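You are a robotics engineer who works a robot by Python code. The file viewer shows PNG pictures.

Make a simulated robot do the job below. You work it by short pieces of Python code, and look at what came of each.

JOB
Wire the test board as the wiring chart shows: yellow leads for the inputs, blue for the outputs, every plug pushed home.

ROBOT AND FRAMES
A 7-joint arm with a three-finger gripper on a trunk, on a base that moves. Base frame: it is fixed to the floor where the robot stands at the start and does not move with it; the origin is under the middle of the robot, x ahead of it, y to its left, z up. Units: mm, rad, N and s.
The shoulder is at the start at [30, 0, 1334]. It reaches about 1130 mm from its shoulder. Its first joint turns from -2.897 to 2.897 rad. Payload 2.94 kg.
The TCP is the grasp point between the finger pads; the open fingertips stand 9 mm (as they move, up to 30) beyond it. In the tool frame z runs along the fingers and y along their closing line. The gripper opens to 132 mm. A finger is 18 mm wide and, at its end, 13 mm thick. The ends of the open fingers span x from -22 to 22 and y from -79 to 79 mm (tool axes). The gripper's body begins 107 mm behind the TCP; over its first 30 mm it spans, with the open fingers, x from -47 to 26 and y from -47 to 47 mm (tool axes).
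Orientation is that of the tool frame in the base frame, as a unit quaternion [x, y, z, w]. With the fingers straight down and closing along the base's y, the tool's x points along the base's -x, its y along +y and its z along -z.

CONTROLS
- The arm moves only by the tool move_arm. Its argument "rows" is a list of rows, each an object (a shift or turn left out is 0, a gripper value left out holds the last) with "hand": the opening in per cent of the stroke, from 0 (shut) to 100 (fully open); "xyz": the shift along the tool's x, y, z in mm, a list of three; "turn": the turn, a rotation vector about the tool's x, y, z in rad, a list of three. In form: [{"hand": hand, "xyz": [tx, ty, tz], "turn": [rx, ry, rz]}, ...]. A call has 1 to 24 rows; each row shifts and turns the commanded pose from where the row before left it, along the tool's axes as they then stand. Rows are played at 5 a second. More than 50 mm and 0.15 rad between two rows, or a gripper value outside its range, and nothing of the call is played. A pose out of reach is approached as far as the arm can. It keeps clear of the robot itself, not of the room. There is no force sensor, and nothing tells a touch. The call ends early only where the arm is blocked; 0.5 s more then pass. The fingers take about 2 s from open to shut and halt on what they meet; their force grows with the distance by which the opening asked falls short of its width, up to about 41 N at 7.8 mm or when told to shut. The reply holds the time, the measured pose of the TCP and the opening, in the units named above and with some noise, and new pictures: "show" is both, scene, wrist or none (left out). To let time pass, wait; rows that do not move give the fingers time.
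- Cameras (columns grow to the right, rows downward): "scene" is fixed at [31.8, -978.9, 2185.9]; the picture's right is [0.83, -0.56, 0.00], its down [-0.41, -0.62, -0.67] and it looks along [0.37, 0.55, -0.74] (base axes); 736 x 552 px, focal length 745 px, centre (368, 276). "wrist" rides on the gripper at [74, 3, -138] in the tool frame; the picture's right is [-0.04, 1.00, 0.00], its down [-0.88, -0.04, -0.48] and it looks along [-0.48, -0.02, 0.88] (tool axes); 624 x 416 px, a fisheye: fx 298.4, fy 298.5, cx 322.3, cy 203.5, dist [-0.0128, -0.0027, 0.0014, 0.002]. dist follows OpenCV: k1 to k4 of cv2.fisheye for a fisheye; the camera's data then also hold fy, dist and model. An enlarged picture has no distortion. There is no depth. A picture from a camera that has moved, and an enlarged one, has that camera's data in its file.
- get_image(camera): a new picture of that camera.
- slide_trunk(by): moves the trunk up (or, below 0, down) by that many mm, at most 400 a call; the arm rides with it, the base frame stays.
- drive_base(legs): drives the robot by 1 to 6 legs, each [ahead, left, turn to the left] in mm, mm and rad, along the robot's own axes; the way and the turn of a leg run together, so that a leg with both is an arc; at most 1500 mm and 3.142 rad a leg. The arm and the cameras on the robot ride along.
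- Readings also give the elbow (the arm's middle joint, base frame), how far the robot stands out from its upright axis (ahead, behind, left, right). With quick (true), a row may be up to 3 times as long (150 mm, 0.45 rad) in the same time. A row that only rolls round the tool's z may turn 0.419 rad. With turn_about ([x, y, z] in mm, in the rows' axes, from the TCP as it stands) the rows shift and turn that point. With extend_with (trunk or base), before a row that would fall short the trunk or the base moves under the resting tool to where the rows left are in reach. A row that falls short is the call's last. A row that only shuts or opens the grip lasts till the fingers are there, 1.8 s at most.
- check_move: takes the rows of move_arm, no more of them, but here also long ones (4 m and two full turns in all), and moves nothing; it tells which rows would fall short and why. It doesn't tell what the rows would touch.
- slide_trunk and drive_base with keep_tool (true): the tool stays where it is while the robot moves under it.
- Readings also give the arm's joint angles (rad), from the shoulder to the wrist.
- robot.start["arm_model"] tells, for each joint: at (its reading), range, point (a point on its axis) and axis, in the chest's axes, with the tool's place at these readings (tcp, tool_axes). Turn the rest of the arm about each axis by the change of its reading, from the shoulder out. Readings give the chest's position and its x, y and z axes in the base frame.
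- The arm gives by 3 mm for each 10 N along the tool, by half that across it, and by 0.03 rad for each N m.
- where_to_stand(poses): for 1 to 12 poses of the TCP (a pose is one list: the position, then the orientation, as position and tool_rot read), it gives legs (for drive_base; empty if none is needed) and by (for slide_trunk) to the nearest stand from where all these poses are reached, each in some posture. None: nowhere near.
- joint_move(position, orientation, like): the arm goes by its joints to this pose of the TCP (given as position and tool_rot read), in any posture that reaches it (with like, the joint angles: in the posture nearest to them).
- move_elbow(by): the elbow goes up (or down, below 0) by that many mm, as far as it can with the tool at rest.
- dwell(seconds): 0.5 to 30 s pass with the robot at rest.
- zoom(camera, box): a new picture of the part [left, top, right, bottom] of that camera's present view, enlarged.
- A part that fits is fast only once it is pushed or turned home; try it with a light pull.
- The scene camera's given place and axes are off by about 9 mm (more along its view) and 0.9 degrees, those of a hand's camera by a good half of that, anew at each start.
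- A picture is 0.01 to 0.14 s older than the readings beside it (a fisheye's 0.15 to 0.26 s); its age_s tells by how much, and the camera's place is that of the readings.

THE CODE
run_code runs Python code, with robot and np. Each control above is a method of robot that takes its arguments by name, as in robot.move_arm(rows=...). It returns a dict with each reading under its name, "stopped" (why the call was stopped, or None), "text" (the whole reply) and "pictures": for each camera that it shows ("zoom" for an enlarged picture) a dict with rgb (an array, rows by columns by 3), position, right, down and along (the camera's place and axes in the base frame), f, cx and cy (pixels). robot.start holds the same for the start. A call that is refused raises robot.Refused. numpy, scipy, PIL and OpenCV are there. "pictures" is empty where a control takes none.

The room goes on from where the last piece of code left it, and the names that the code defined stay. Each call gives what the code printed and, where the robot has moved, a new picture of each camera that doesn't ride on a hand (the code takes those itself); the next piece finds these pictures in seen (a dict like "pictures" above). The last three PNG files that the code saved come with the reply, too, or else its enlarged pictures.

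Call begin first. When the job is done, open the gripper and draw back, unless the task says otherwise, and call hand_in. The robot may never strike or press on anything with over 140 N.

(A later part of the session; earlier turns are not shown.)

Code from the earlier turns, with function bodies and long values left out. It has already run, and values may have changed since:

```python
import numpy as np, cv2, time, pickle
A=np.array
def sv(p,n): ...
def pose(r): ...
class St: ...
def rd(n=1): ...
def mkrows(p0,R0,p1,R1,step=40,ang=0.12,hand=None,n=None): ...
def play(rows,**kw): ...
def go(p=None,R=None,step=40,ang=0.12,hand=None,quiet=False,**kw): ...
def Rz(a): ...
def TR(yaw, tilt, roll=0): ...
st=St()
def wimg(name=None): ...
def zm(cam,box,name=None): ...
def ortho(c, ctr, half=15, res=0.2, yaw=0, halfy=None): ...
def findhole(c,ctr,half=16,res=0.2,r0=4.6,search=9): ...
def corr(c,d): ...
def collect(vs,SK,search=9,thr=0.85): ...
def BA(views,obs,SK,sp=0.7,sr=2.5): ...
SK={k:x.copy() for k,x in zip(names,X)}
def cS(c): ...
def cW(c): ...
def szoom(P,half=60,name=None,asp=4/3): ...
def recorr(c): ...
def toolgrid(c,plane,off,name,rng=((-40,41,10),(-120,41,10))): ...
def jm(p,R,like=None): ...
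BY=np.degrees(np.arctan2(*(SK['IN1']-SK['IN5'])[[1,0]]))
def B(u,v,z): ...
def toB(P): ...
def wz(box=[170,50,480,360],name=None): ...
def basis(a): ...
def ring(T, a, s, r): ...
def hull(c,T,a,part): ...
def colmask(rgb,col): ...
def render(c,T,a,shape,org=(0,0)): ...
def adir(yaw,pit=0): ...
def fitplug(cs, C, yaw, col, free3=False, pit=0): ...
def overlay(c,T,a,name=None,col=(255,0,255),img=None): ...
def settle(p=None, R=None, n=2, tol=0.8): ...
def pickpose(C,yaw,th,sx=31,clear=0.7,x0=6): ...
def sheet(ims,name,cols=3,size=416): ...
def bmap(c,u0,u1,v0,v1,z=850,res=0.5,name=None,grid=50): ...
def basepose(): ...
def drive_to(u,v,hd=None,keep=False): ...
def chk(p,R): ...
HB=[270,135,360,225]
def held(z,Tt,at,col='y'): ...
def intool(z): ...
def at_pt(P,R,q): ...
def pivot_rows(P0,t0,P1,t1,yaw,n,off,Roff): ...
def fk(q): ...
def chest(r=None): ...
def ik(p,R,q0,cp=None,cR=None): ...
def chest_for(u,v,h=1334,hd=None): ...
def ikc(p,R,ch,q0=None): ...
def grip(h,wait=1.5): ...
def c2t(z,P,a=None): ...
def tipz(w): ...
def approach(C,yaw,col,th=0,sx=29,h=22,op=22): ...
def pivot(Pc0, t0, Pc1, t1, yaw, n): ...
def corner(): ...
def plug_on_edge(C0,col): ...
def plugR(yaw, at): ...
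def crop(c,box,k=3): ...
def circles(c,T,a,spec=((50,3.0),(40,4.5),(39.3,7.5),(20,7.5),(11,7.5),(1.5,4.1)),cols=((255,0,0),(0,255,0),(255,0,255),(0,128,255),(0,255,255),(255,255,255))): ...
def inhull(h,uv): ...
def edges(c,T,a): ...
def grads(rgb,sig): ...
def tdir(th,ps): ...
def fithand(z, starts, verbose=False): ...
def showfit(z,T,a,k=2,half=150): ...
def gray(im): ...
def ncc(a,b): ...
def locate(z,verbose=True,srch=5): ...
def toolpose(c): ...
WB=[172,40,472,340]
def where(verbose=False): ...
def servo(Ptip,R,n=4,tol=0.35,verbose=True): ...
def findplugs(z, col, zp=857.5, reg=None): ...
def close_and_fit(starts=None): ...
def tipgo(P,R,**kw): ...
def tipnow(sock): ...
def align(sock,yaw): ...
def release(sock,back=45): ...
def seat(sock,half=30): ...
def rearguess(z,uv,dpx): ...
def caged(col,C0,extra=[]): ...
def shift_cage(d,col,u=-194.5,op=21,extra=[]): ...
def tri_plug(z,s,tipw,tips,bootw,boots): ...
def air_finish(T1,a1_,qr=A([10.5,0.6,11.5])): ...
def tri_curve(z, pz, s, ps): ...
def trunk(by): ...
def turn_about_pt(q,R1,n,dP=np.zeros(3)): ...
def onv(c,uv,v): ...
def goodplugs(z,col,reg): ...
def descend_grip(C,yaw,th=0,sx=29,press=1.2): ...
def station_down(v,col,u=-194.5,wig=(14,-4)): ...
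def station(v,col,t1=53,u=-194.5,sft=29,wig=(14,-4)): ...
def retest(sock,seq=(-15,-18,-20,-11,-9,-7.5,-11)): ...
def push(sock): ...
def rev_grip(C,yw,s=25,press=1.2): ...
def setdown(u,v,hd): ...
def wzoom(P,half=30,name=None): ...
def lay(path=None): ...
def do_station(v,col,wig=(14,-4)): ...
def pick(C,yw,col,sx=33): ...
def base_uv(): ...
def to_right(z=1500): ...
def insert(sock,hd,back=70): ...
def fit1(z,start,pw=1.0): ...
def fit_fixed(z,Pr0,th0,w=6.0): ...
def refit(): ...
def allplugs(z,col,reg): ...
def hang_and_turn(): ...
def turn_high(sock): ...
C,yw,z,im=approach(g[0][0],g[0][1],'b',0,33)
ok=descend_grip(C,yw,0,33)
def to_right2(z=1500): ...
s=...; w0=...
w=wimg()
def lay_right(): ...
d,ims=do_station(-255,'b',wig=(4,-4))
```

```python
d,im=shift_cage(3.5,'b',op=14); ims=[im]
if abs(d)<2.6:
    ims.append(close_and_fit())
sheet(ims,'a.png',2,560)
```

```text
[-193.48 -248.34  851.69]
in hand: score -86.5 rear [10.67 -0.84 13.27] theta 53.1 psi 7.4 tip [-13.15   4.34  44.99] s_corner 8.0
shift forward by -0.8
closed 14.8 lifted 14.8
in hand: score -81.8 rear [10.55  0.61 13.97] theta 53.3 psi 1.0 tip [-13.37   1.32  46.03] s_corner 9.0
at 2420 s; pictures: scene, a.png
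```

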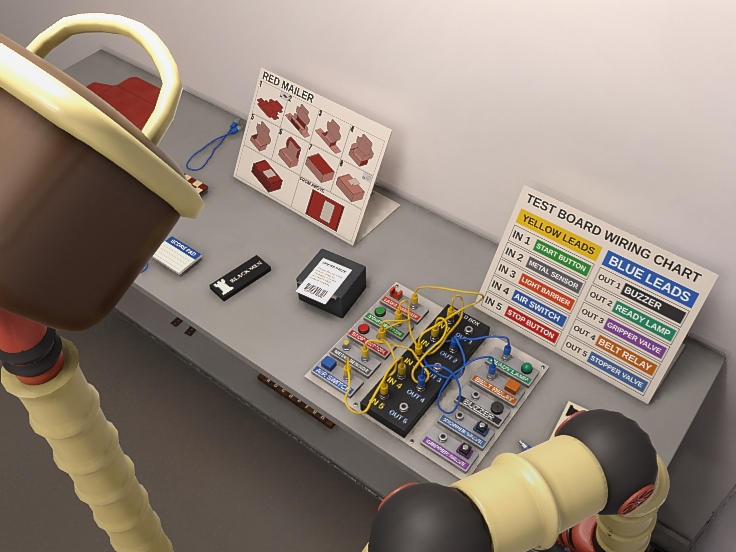

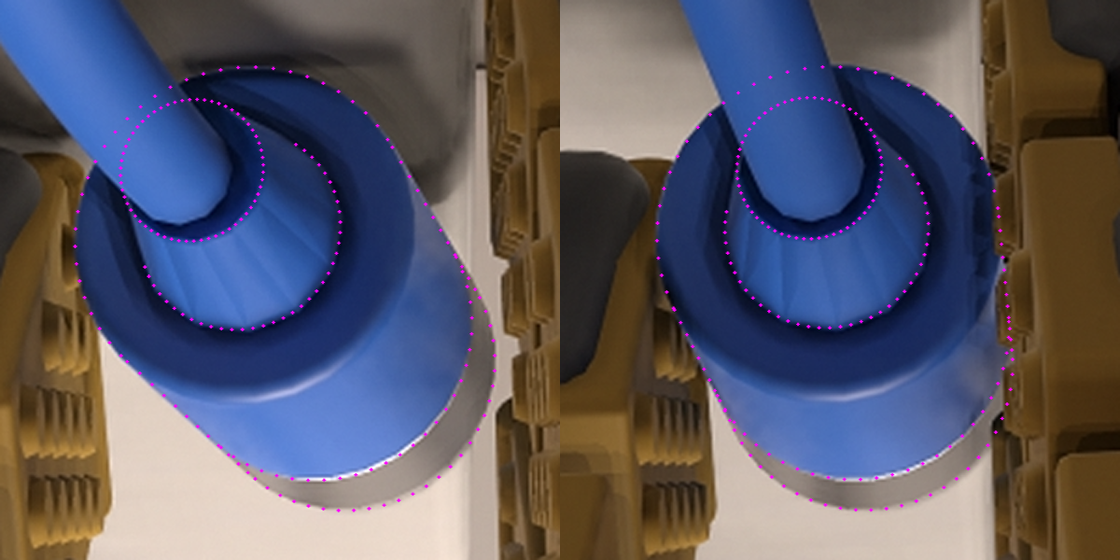

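```python
go(st.p+A([0,0,55]),step=20,quiet=True)
tipgo(B(-170,-210,945),TR(BY+95,10),step=20,quiet=True)
R=plugR(BY+130,st.at)
tipgo(B(-140,-150,960),R,step=20,quiet=True)
tipgo(SK['GRIP']+A([0,0,40]),R,step=12,quiet=True)
print(rd(1)[2],st.last['joint angles']); w=wimg(); wb=wz(WB); z=szoom(B(-80,-200,900),150)
sheet([w['rgb'],wb['rgb'],z['rgb']],'a.png',3,624)
```

```text
14.8 [-0.661, 0.171, 1.084, 1.389, -1.052, 0.763, -0.723]
at 2430 s; pictures: scene, a.png
```

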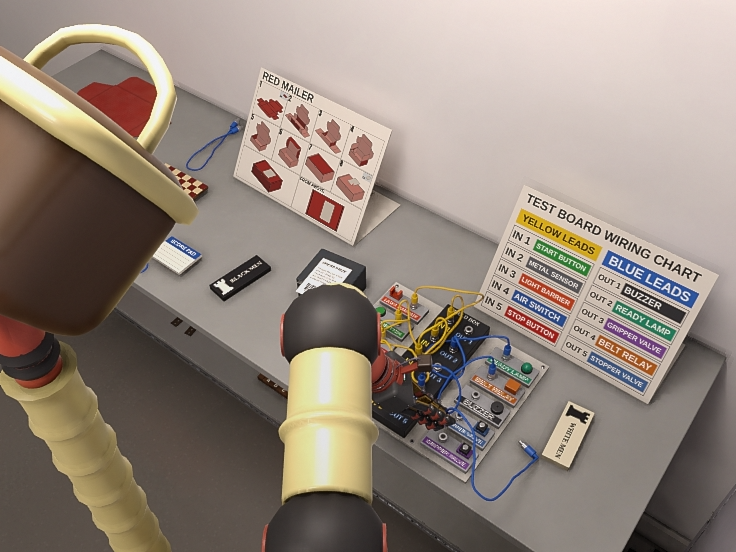

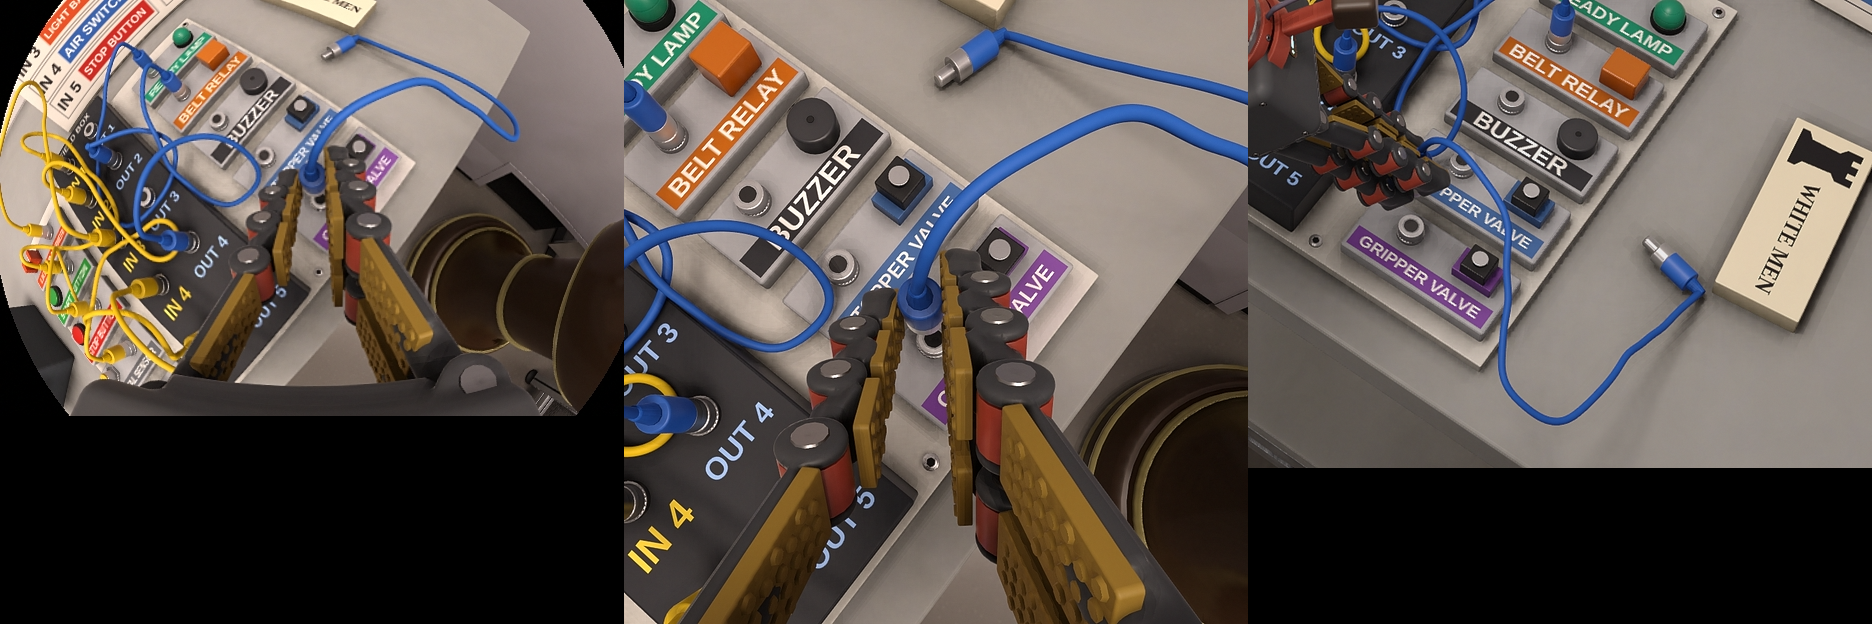

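```python
tipgo(SK['GRIP']+A([0,0,22]),R,step=12,quiet=True)
ok,im=insert('GRIP',BY+130,back=60)
ims=[im]
if ok:
    go(st.p+A([0,0,90]),quiet=True); go(B(-60,-250,1080),TR(BY+80,0),quiet=True)
    robot.dwell(seconds=3); rd(1); w=wimg(); zw=wzoom(B(-35,-255,857),70); g=allplugs(zw,'b',(-199,60,-340,-200)); ims+=[w['rgb'],zw['rgb']]
sheet(ims,'a.png',3,624)
```

```text
kept depth: score -76.1 rear [10.83  0.64 13.66] theta 52.8 psi 0.9 tip [-13.34   1.25  45.53]
aligned [ 0.44 -0.07  0.3 ]
[(0, [-0.1, -1.2, -0.3]), (-3, [0.4, -0.3, -2.5]), (-6, [0.4, -0.4, -3.7]), (-9, [0.4, -0.3, -5.8]), (-12, [0.4, -0.3, -9.1]), (-15, [0.4, -0.3, -11.1]), (-18, [0.4, -0.3, -11.2])]
kept depth: score -68.4 rear [11.09  0.66 13.39] theta 52.0 psi 0.8 tip [-13.55   1.2   44.9 ]
home -11.2, under pull -11.1, pushed again -11.2, rest -11.1, slip -0.4
GRIP True
plug [ -35.35 -264.46  857.5 ] yaw(B) 74.2 -428
at 2459 s; pictures: scene, a.png
```

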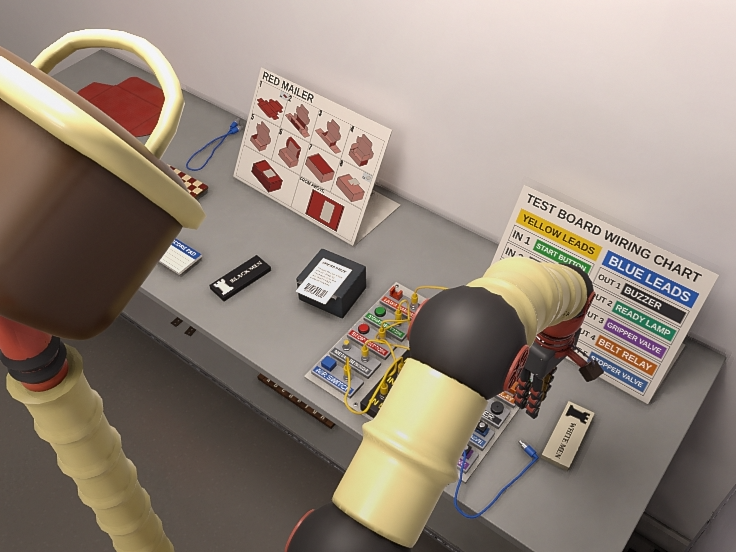

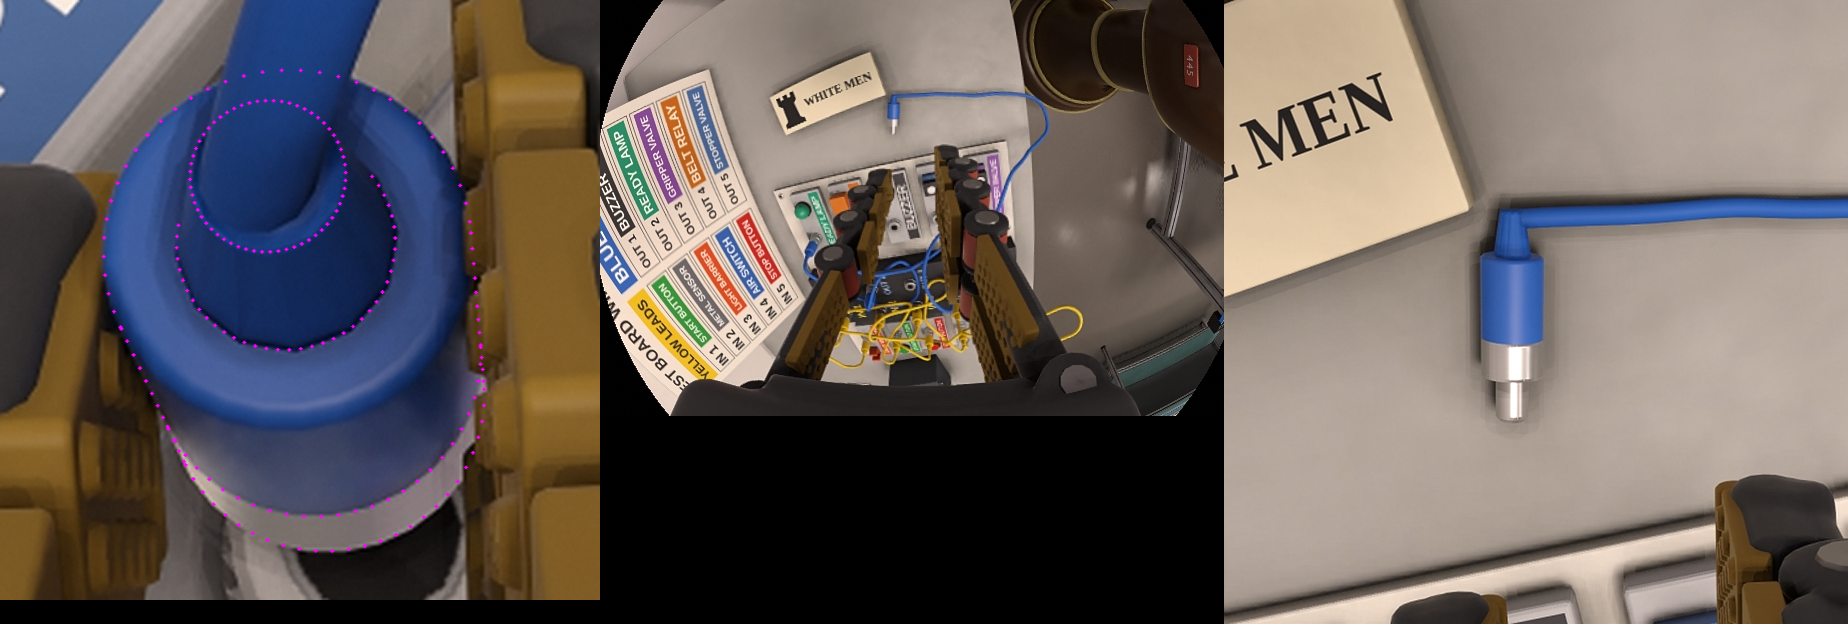

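```python
ok,im=pick(g[0][0],g[0][1],'b',28); print(ok)
if ok:
    go(st.p+A([0,0,60]),step=12,quiet=True)
    for u,v,z,h in [(-20,-240,1100,80),(10,-230,1200,90),(0,-310,1120,100),(-30,-370,1010,110),(-120,-360,945,112),(-185,-285,900,105)]:
        go(B(u,v,z),TR(BY+h,0),step=12,quiet=True)
    go(B(-188,-272,905),TR(BY+98,-40),step=10,quiet=True)
print(rd(1)[2]); w=wimg(); m=bmap(w,-260,60,-560,-80,853,0.7)
sheet([im,w['rgb'],m],'a.png',3,624)
```

```text
refit [ -34.42 -264.98  857.5 ] 74.2 shift [ 1.04 -0.2   0.  ] -385 q [-0.059, 0.469, 0.826, 1.243, 0.0, 0.597, -1.243]
grip err [-1.76  0.35  1.2 ] [-1.66  0.05 -0.1 ] opening 14.4 lifted 14.4
True
14.4
at 2498 s; pictures: scene, a.png
```

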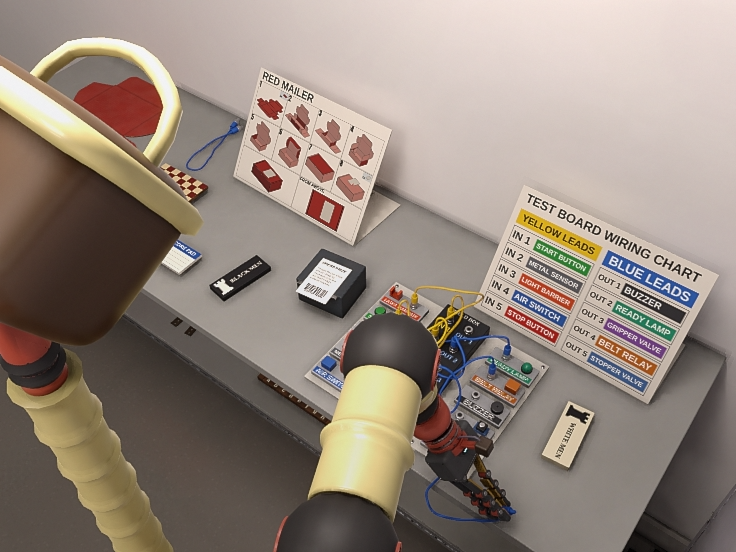

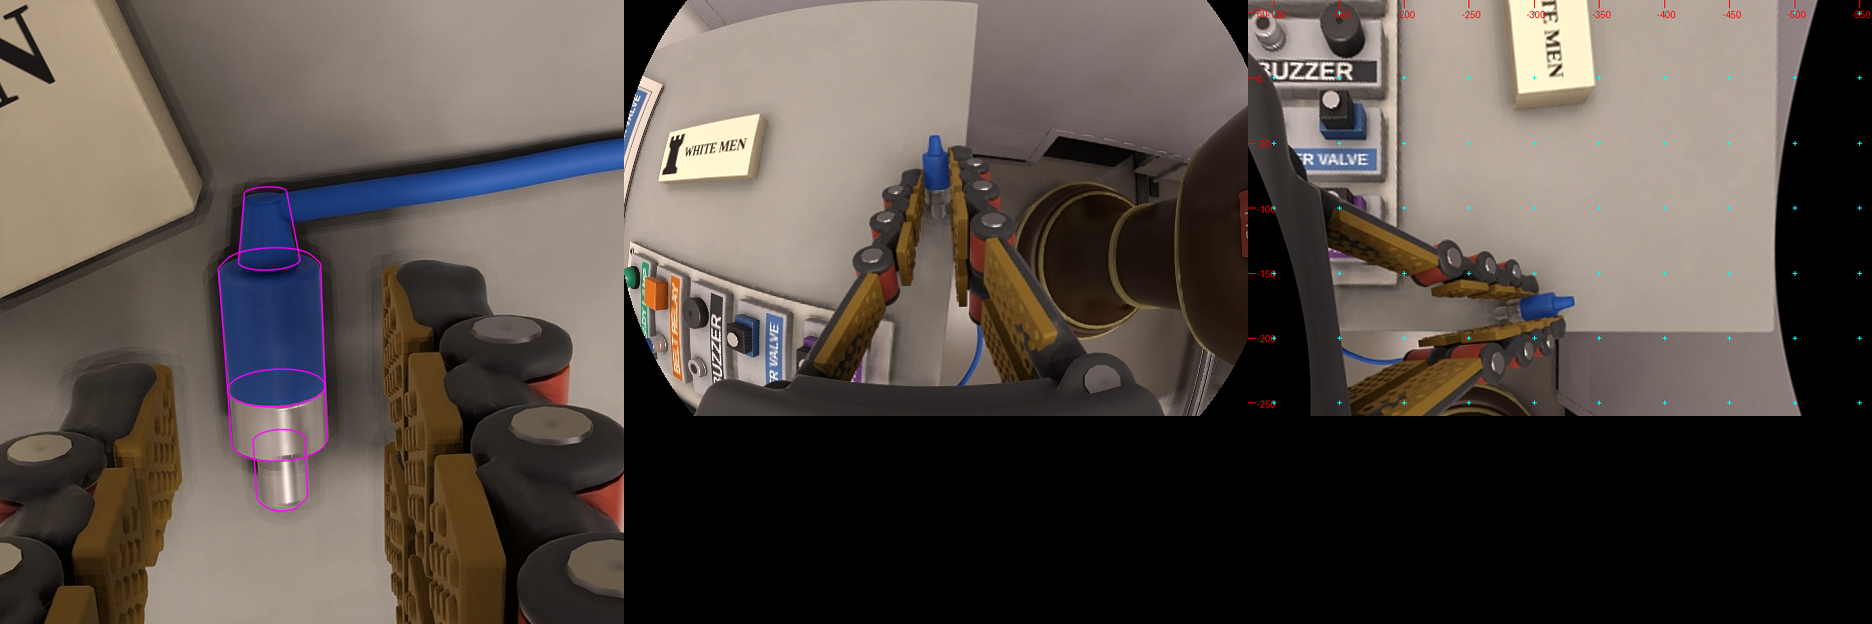

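```python
go(B(-170,-290,930),TR(BY+90,0),step=12,quiet=True)
for u,v,z,h in [(-70,-340,990,70),(40,-270,1040,60),(60,-160,1060,70),(0,-95,1060,85)]:
    go(B(u,v,z),TR(BY+h,0),step=12,quiet=True)
drive_to(-645,-130,BY,keep=True)
print(rd(1)[2]); w=wimg(); z=szoom(B(-60,-160,920),170)
sheet([w['rgb'],z['rgb']],'a.png',2,736)
```

```text
base [-647.45 -125.42    0.  ] 0.317 tool [  -0.05  -93.28 1058.85] moved [-0.59  1.61 -1.15] [-0.061, 0.283, 0.698, 1.304, -0.005, 0.859, -1.424]
14.1
at 2515 s; pictures: scene, a.png
```

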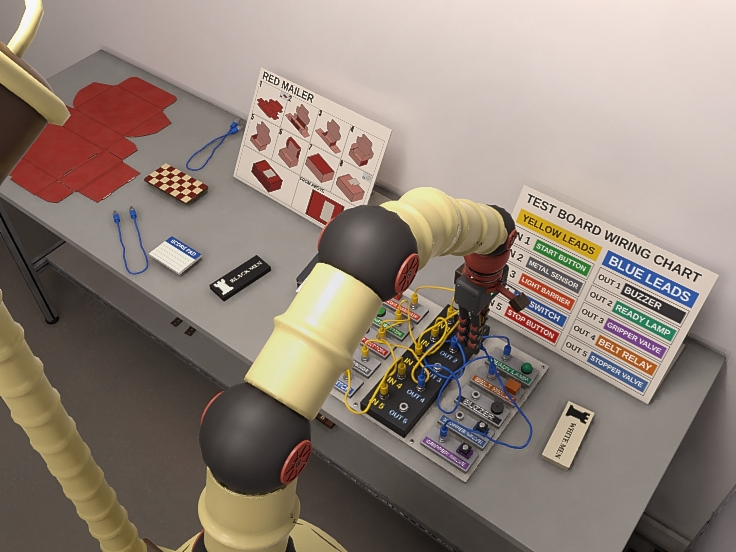

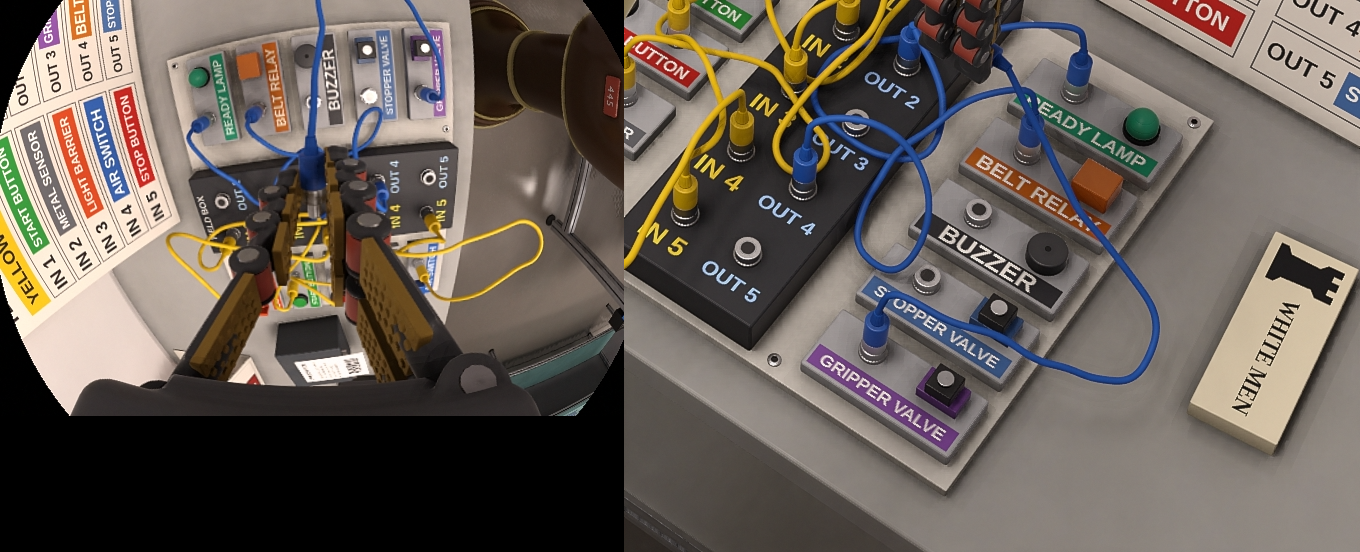

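```python
for u,v,z,h in [(-60,-75,1030,90),(-97,-66,985,90),(-99,-66,937,90)]:
    go(B(u,v,z),TR(BY+h,0),step=10,quiet=True)
rd(1); w1=wimg()
for u,v,z,h in [(-150,-60,932,90),(-191,-52,925,90),(-192,-52,897,90)]:
    go(B(u,v,z),TR(BY+h,0),step=10,quiet=True)
print(rd(1)[2]); w=wimg(); z=szoom(B(-100,-140,900),140)
sheet([w1['rgb'],w['rgb'],z['rgb']],'a.png',3,624)
```

```text
14.1
at 2529 s; pictures: scene, a.png
```

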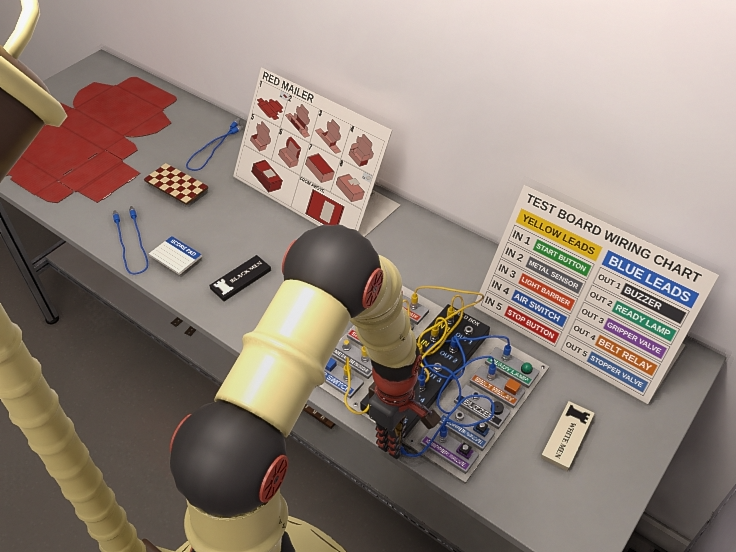

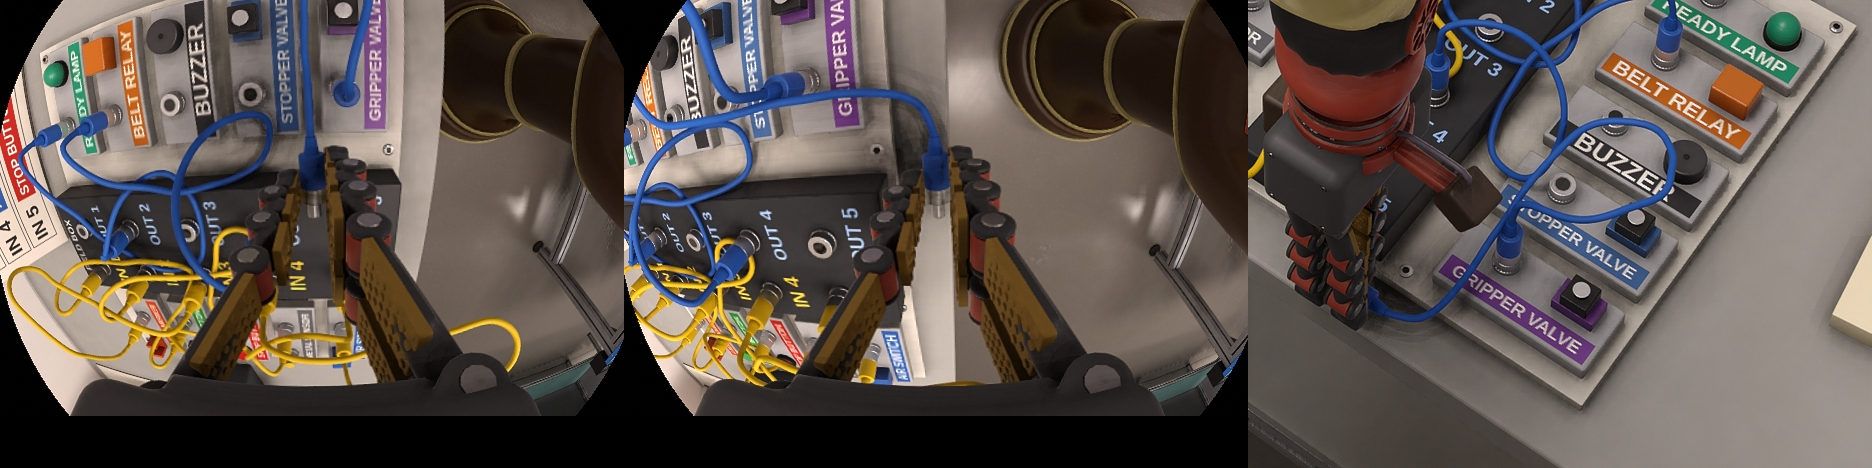

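```python
d,ims=do_station(-52,'b',wig=(0,-3))
w=wimg()
sheet(ims+[w['rgb']],'a.png',3,560)
```

```text
corner [-194.36  -52.45  852.1 ]
open 18.5
plug [-193.51  -43.71  857.5 ] 93.1 -349 tool [ 1.61  1.85 21.16] [-1.    0.06  0.  ] s_foot 37.4
corner [-194.74  -45.59  850.51] [0.339, 0.253, 1.421, 1.152, 1.049, 1.065, -2.806]
in hand: score -15.4 rear [-23.5    0.96  58.98] theta -132.5 psi -57.5 tip [ -9.   -32.78  43.13] s_corner -1.2
shift forward by 56.3
at 2546 s; pictures: scene, a.png
```

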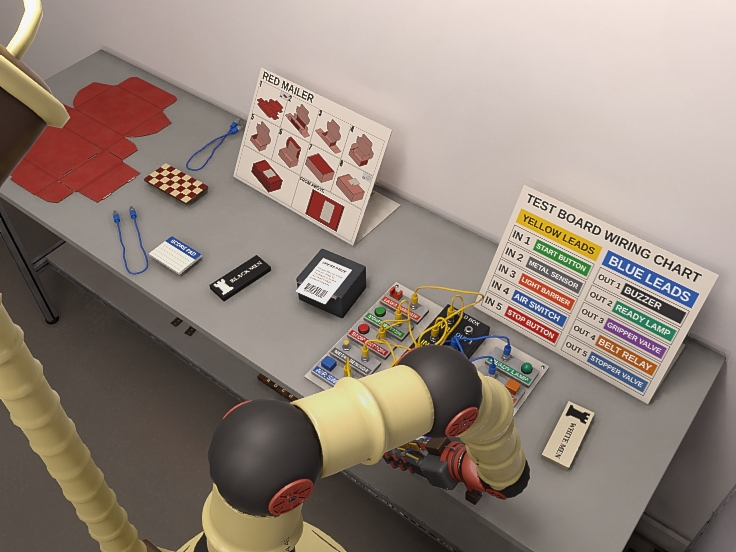

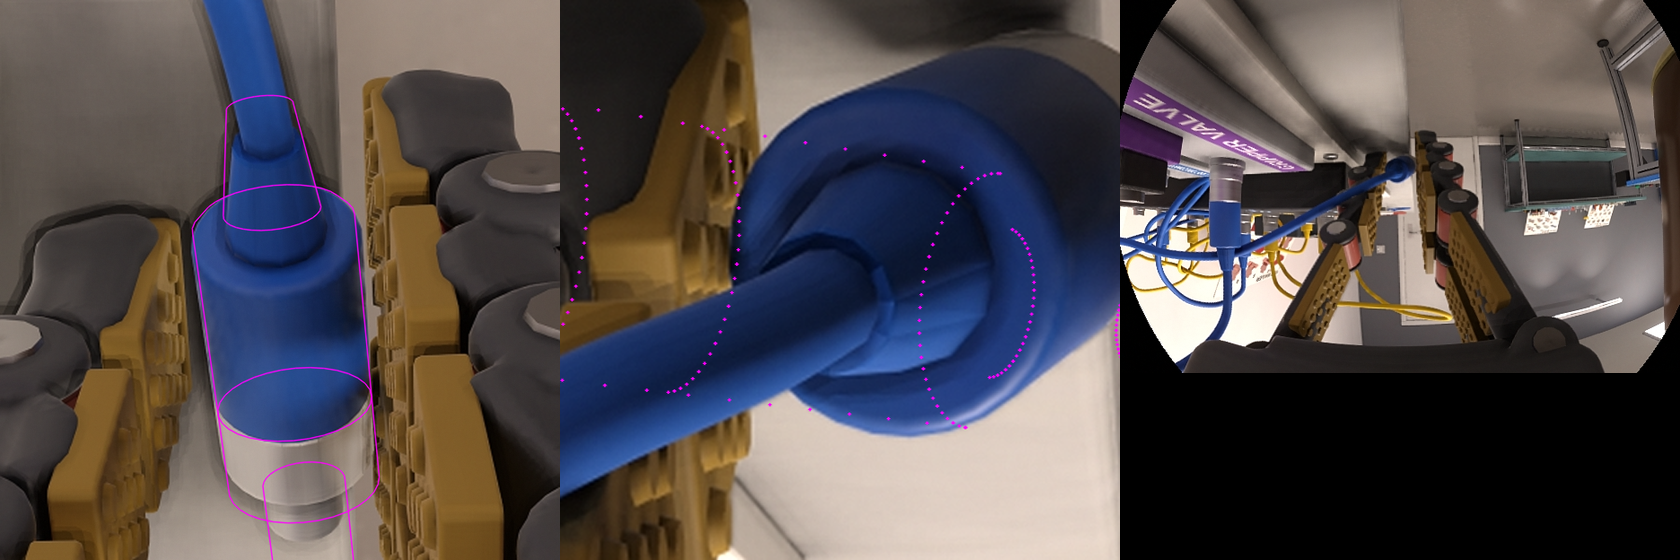

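```python
def broadfit(starts=None):
    z=wz(HB); out=[]
    for s in starts or [(A([x,y,zz]),th,ps) for x,zz in ((4.5,12),(3,18),(8,10)) for th in (64,73) for y,ps in ((-1.5,12),(3,-8))]:
        out.append(fit1(z,s,pw=0))
    out.sort(key=lambda o:o[0]); print(out[0][3]); print(out[1][3]); T,a=out[0][1:3]
    pm,Rm=pose(st.last); print('tip',toB(pm+Rm@T),'rear',toB(pm+Rm@(T-40*a)))
    return T,a,showfit(z,T,a)
def retilt(T,a,th_goal=57,q=(10.3,13.0)):
    pm,Rm,_=rd(2); q0=T-40*a; Prw=pm+Rm@q0; q1=A([q[0],q0[1],q[1]]); off=st.p-pm
    dth=np.degrees(np.arctan2(a[2],-a[0]))-th_goal
    t0=np.degrees(np.arcsin((Rz(BY+90)@A([1.,0,0]))@st.R[:,2]))
    rows=[]; p0,R0=st.p.copy(),st.R.copy()
    for k in np.linspace(0,1,9)[1:]:
        Rk=TR(BY+90,t0-dth*k); pk=Prw-Rk@(q0+(q1-q0)*k)+off
        rows+=mkrows(p0,R0,pk,Rk,n=1); p0,R0=pk,Rk
    zc=(p0-off+R0@A([9,0,28.5]))[2]; print('new tilt %.1f thumb corner z %.1f'%(t0-dth,zc))
    if zc<850: print('too low'); return
    play(rows); rd(2)
T,a,im=broadfit(); sv(im,'a.png')
```

```text
in hand: score -75.4 rear [ 4.19 -1.53  7.01] theta 72.3 psi 12.1 tip [-7.68  6.88 44.27] s_corner 10.6
in hand: score -75.4 rear [ 4.17 -1.54  7.06] theta 72.3 psi 12.1 tip [-7.7   6.88 44.32] s_corner 10.7
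tip [-201.06  -22.81  854.39] rear [-192.77  -59.83  867.06]
at 2546 s; pictures: a.png
```

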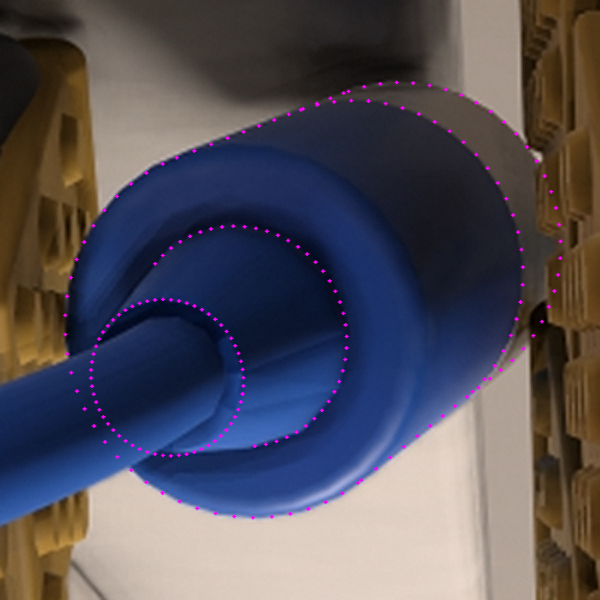

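```python
go(st.p+Rz(BY)@A([1.5,0,0]),quiet=True)
retilt(T,a)
T,a,im=broadfit([(A([x,-1.5,zz]),th,10) for x,zz in ((10,13),(12,9),(7,15),(6,9)) for th in (56,65)]); sv(im,'a.png')
```

```text
new tilt 37.9 thumb corner z 855.6
in hand: score -69.7 rear [ 4.84 -1.69  8.1 ] theta 67.1 psi 12.6 tip [-10.36   7.05  44.05] s_corner 9.7
in hand: score -69.7 rear [ 4.83 -1.7   8.13] theta 67.1 psi 12.6 tip [-10.36   7.05  44.09] s_corner 9.8
tip [-199.91  -23.62  854.22] rear [-191.27  -57.79  873.14]
at 2551 s; pictures: scene, a.png
```

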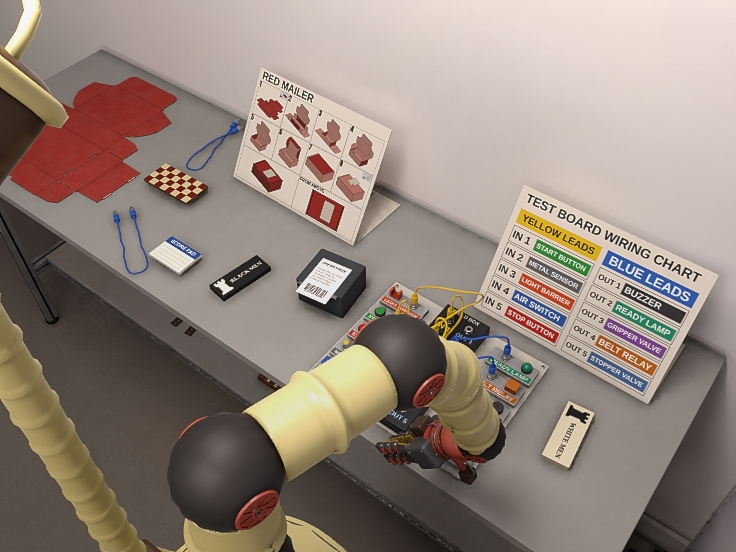

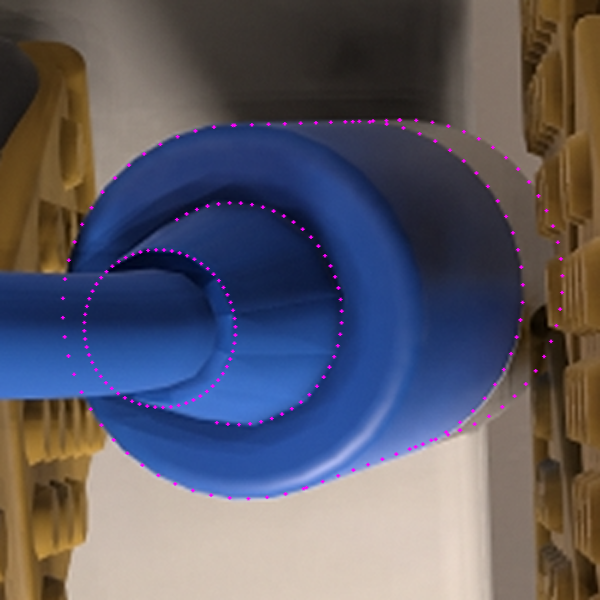

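```python
q0=T-40*a; retilt(T,a,56,(q0[0],q0[2]))
T,a,im=broadfit([(A([x,-1.5,zz]),th,11) for x,zz in ((5,8),(7,9),(4,12)) for th in (56,64)])
th=np.degrees(np.arctan2(a[2],-a[0])); q0=T-40*a; ims=[im]
if 50<th<68 and 3<q0[0]<12 and 5<q0[2]<16:
    ims.append(close_and_fit([(A([q0[0]+dx,0.7,q0[2]+dz]),th+dt,1) for dx,dz in ((0,0),(-1,3),(1,-3)) for dt in (0,4)]))
sheet(ims,'a.png',2,560)
```

```text
new tilt 26.8 thumb corner z 853.1
in hand: score -63.5 rear [ 7.1  -1.63  8.92] theta 54.3 psi 11.3 tip [-15.81   6.19  40.76] s_corner 6.4
in hand: score -63.5 rear [ 7.12 -1.63  8.88] theta 54.2 psi 11.3 tip [-15.8    6.2   40.71] s_corner 6.3
tip [-198.32  -23.67  853.22] rear [-190.57  -58.37  871.55]
closed 14.7 lifted 14.7
in hand: score -65.7 rear [7.46 0.35 8.81] theta 52.4 psi 1.8 tip [-16.91   1.6   40.5 ] s_corner 6.6
at 2561 s; pictures: scene, a.png
```

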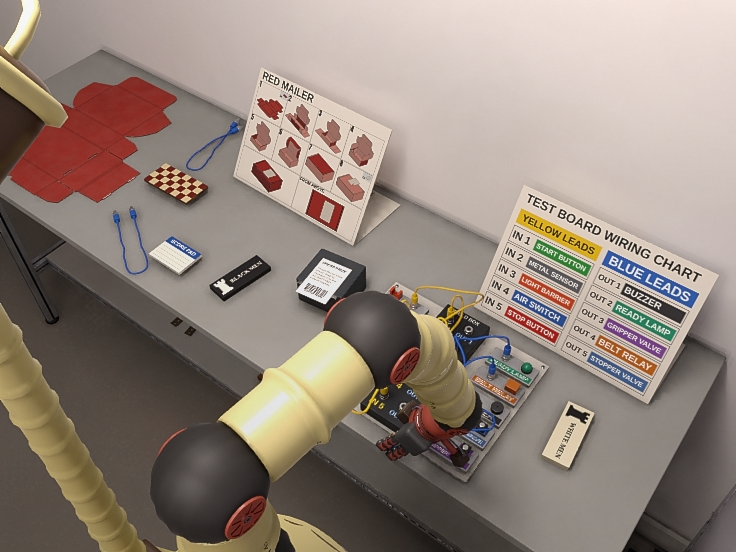

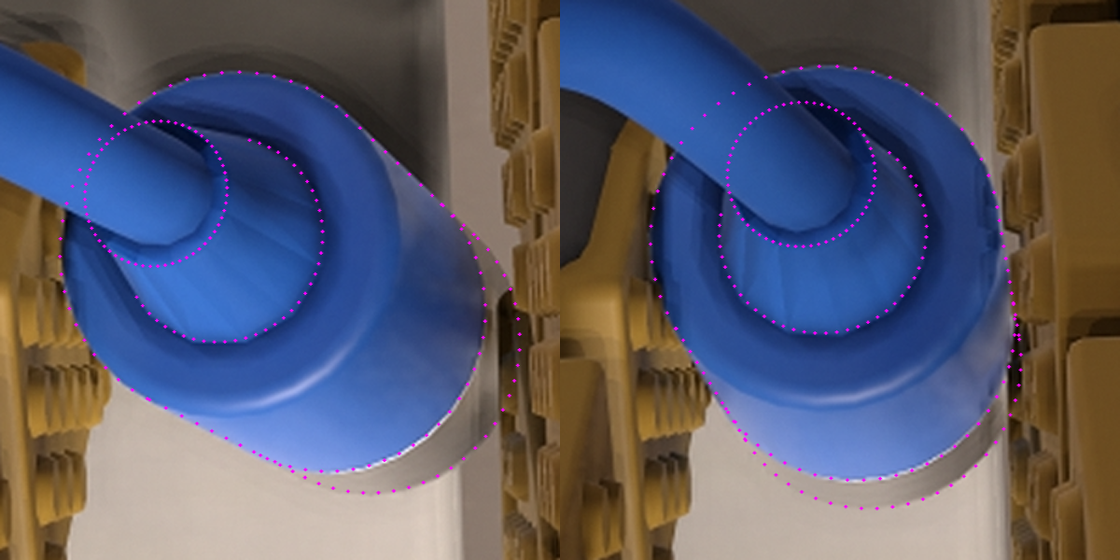

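```python
go(st.p+A([0,0,50]),step=15,quiet=True)
tipgo(B(-180,-65,990),TR(BY+90,0),step=15,quiet=True)
tipgo(B(-140,-75,1050),plugR(BY+70,st.at),step=15,quiet=True)
tipgo(B(-95,-75,1050),plugR(BY+10,st.at),step=15,quiet=True)
tipgo(B(-45,-80,1050),plugR(BY-50,st.at),step=15,quiet=True)
R=plugR(BY-85,st.at)
tipgo(B(10,-85,1030),R,step=15,quiet=True)
print(rd(1)[2]); st.Tt,st.at,im=refit()
w=wimg(); wb=wz(WB); z=szoom(B(-30,-90,930),130)
sheet([w['rgb'],wb['rgb'],z['rgb']],'a.png',3,624)
```

```text
14.7
in hand: score -15.7 rear [10.03  0.34  9.92] theta 48.8 psi 1.2 tip [-16.34   1.15  39.99] s_corner 5.1
at 2575 s; pictures: scene, a.png
```

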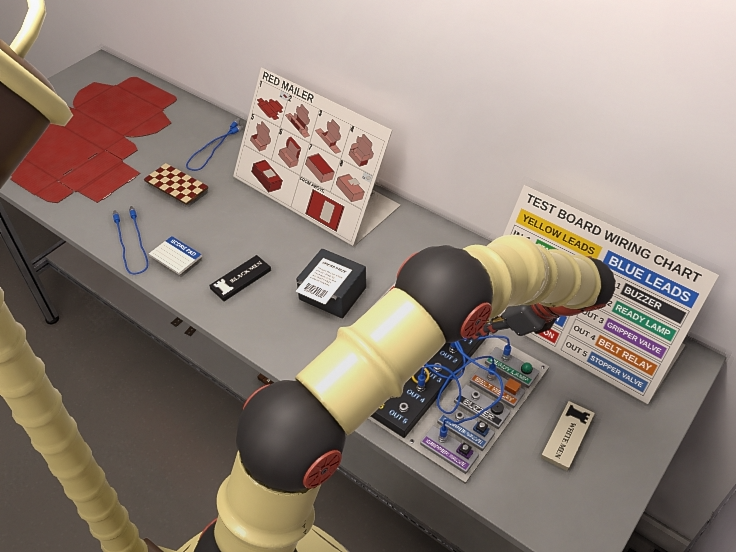

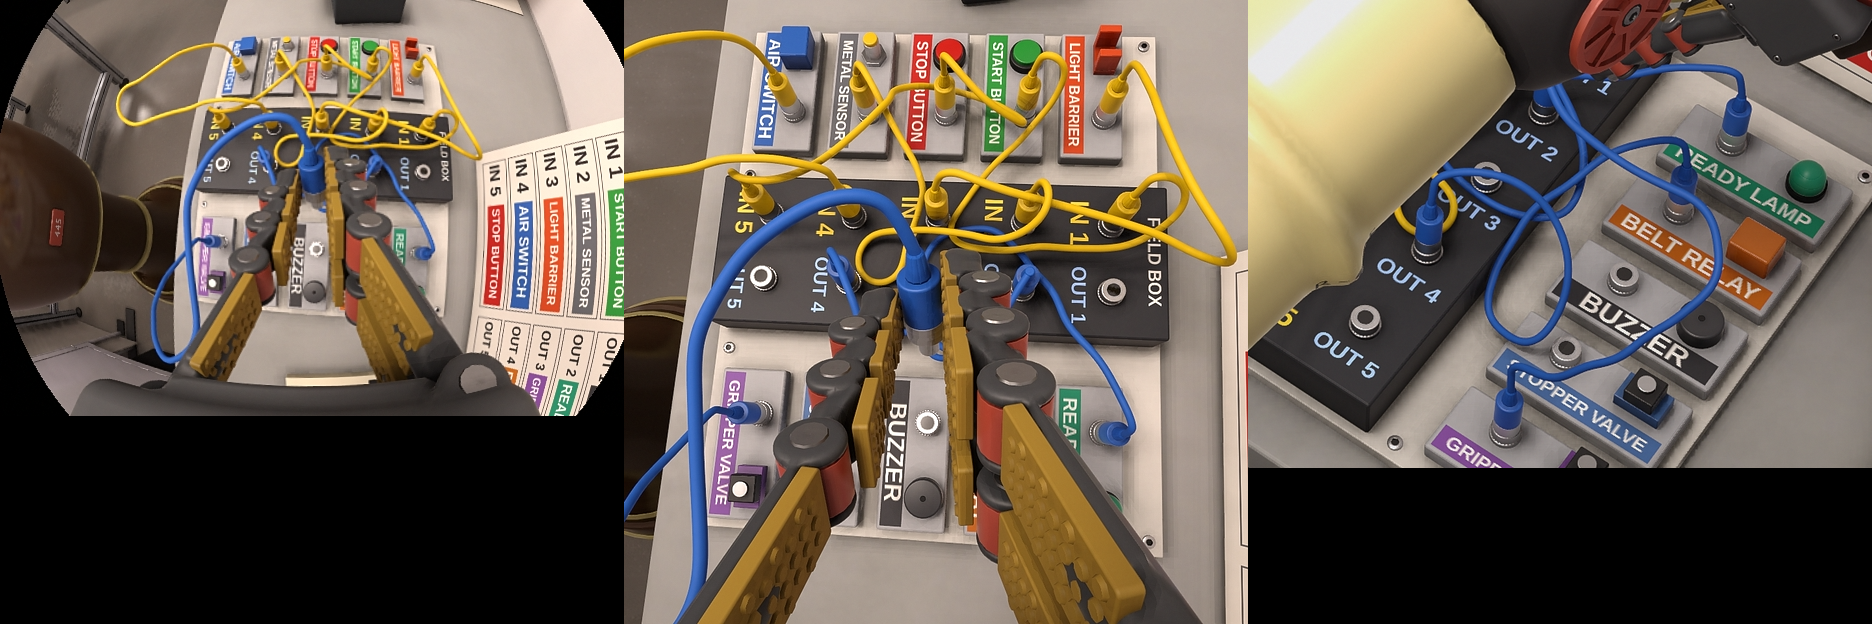

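```python
z=wz([250,110,380,240]); out=[]
for x,zz in ((12,14),(16,18),(10,20),(14,10)):
    for th in (20,30,40): out.append(fit1(z,(A([x,0.6,zz]),th,1)))
out.sort(key=lambda o:o[0]); [print(o[3]) for o in out[:4]]
sv(showfit(z,*out[0][1:3],k=1,half=300),'a.png')
```

```text
in hand: score -82.6 rear [13.95 -0.03 24.99] theta 22.0 psi 2.7 tip [-23.11   1.85  39.93] s_corner 5.4
in hand: score -81.2 rear [13.36 -0.1  26.26] theta 21.4 psi 2.7 tip [-23.83   1.77  40.86] s_corner 6.3
in hand: score -50.8 rear [13.1  -0.11 24.85] theta 41.3 psi 1.7 tip [-16.95   1.09  51.22] s_corner 11.3
in hand: score -43.9 rear [16.22  0.43 17.72] theta 12.8 psi -0.3 tip [-22.79   0.22  26.56] s_corner 0.4
at 2575 s; pictures: a.png
```

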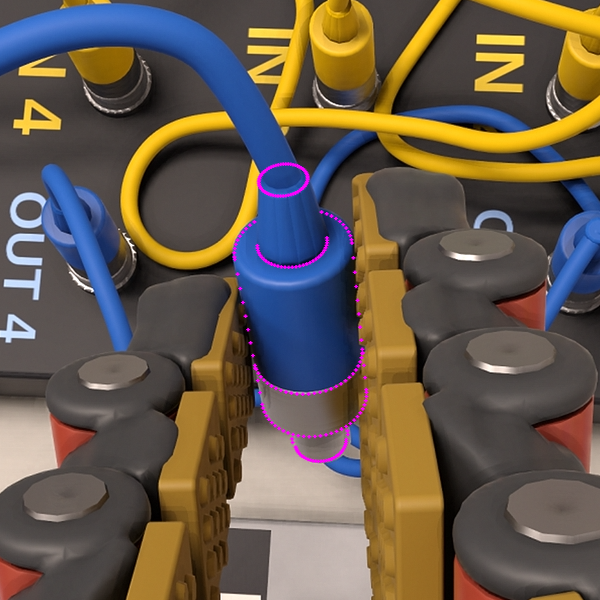

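```python
st.Tt,st.at=out[0][1:3]
qc=st.Tt-28*st.at
go(at_pt(B(0,-190,1030),TR(BY-85,-25),qc),TR(BY-85,-25),step=8,ang=0.05,quiet=True)
go(at_pt(B(-60,-270,950),TR(BY-85,10),qc),TR(BY-85,10),step=8,ang=0.05,quiet=True)
print(rd(1)[2]); w=wimg(); z=wz([250,110,380,240]); zs=szoom(B(-80,-220,900),150)
sheet([w['rgb'],z['rgb'],zs['rgb']],'a.png',3,624)
```

```text
14.7
at 2583 s; pictures: scene, a.png
```

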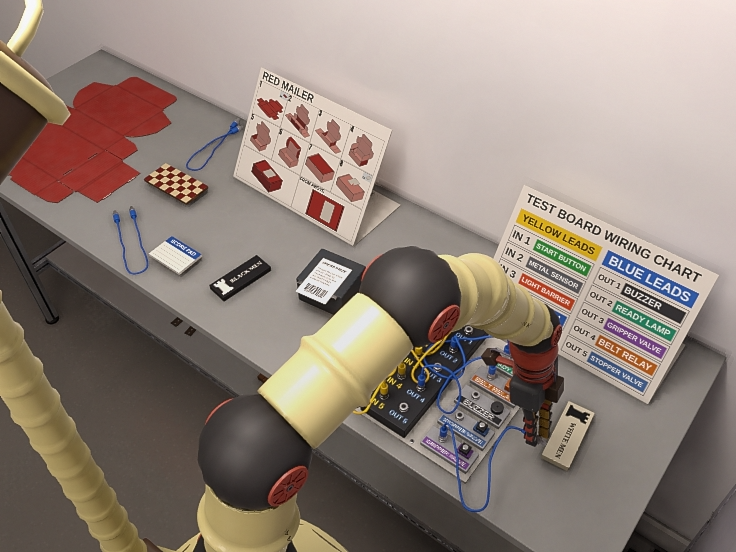

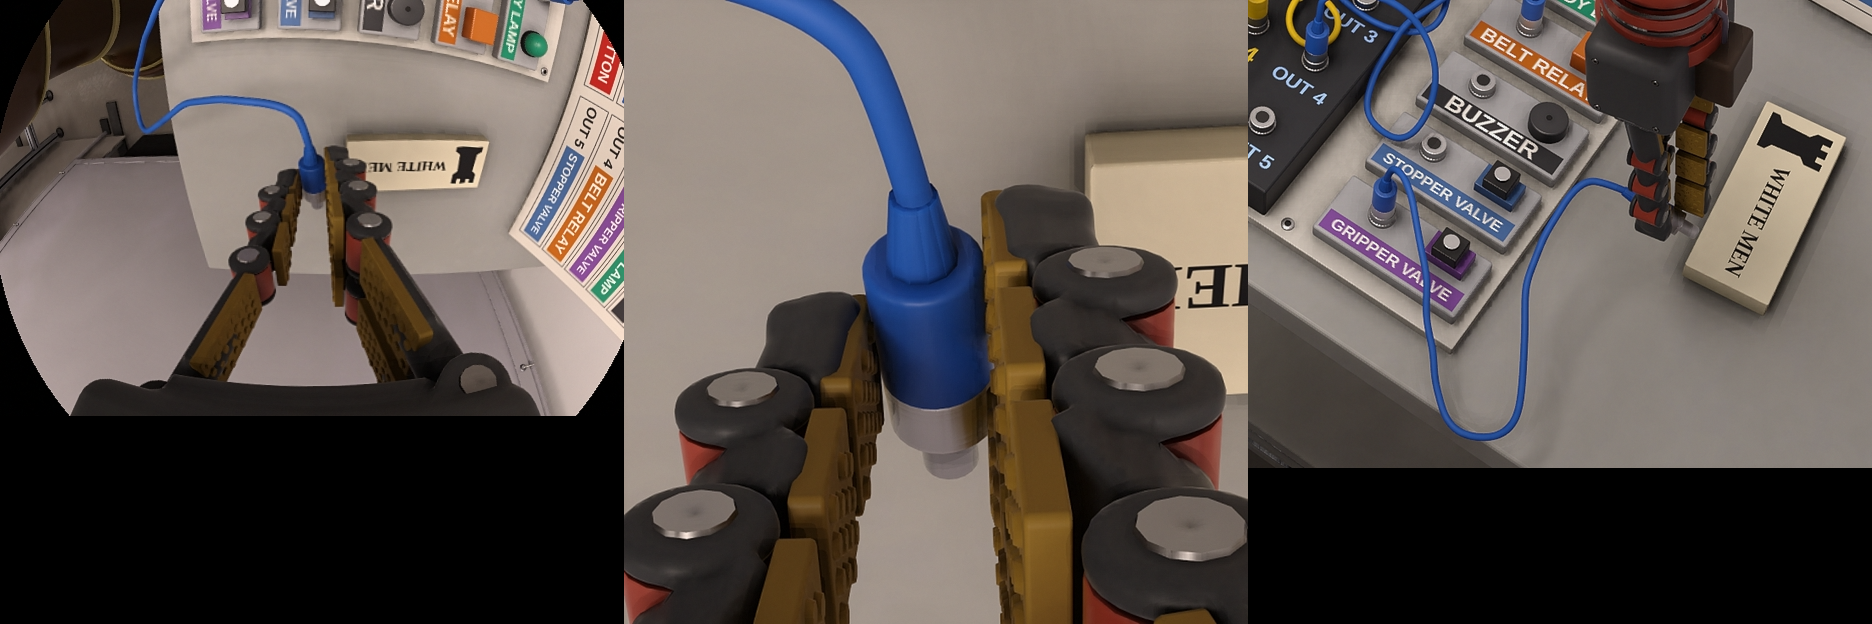

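```python
R1=TR(BY+10,22)
go(at_pt(B(-75,-262,920),TR(BY-35,18),qc),TR(BY-35,18),step=8,ang=0.06,quiet=True)
go(at_pt(B(-72,-262,880),R1,qc),R1,step=8,ang=0.06,quiet=True)
settle(at_pt(B(-72,-262,866),R1,qc),R1,n=1)
go(st.p-A([0,0,6.5]),step=3,quiet=True)
grip(15,1.2); grip(21,0.5); go(st.p+A([0,0,50]),step=12,quiet=True)
go(B(-70,-262,990),TR(BY+30,0),quiet=True); robot.dwell(seconds=4); rd(1)
w=wimg(); zs=szoom(B(-70,-230,880),140); g=allplugs(zs,'b',(-199,60,-400,-200))
sheet([w['rgb'],zs['rgb']],'a.png',2,736)
```

```text
go [ 651.03 -546.97  990.  ] err [ -4.73  -2.23 -20.2 ] rot err mrad [  98. -121. -136.] open 27.8 q [0.283, 0.756, -0.197, 2.157, -2.845, -0.3, 2.187]
plug [ -41.12 -343.24  857.5 ] yaw(B) -69.0 -442
at 2605 s; pictures: scene, a.png
```

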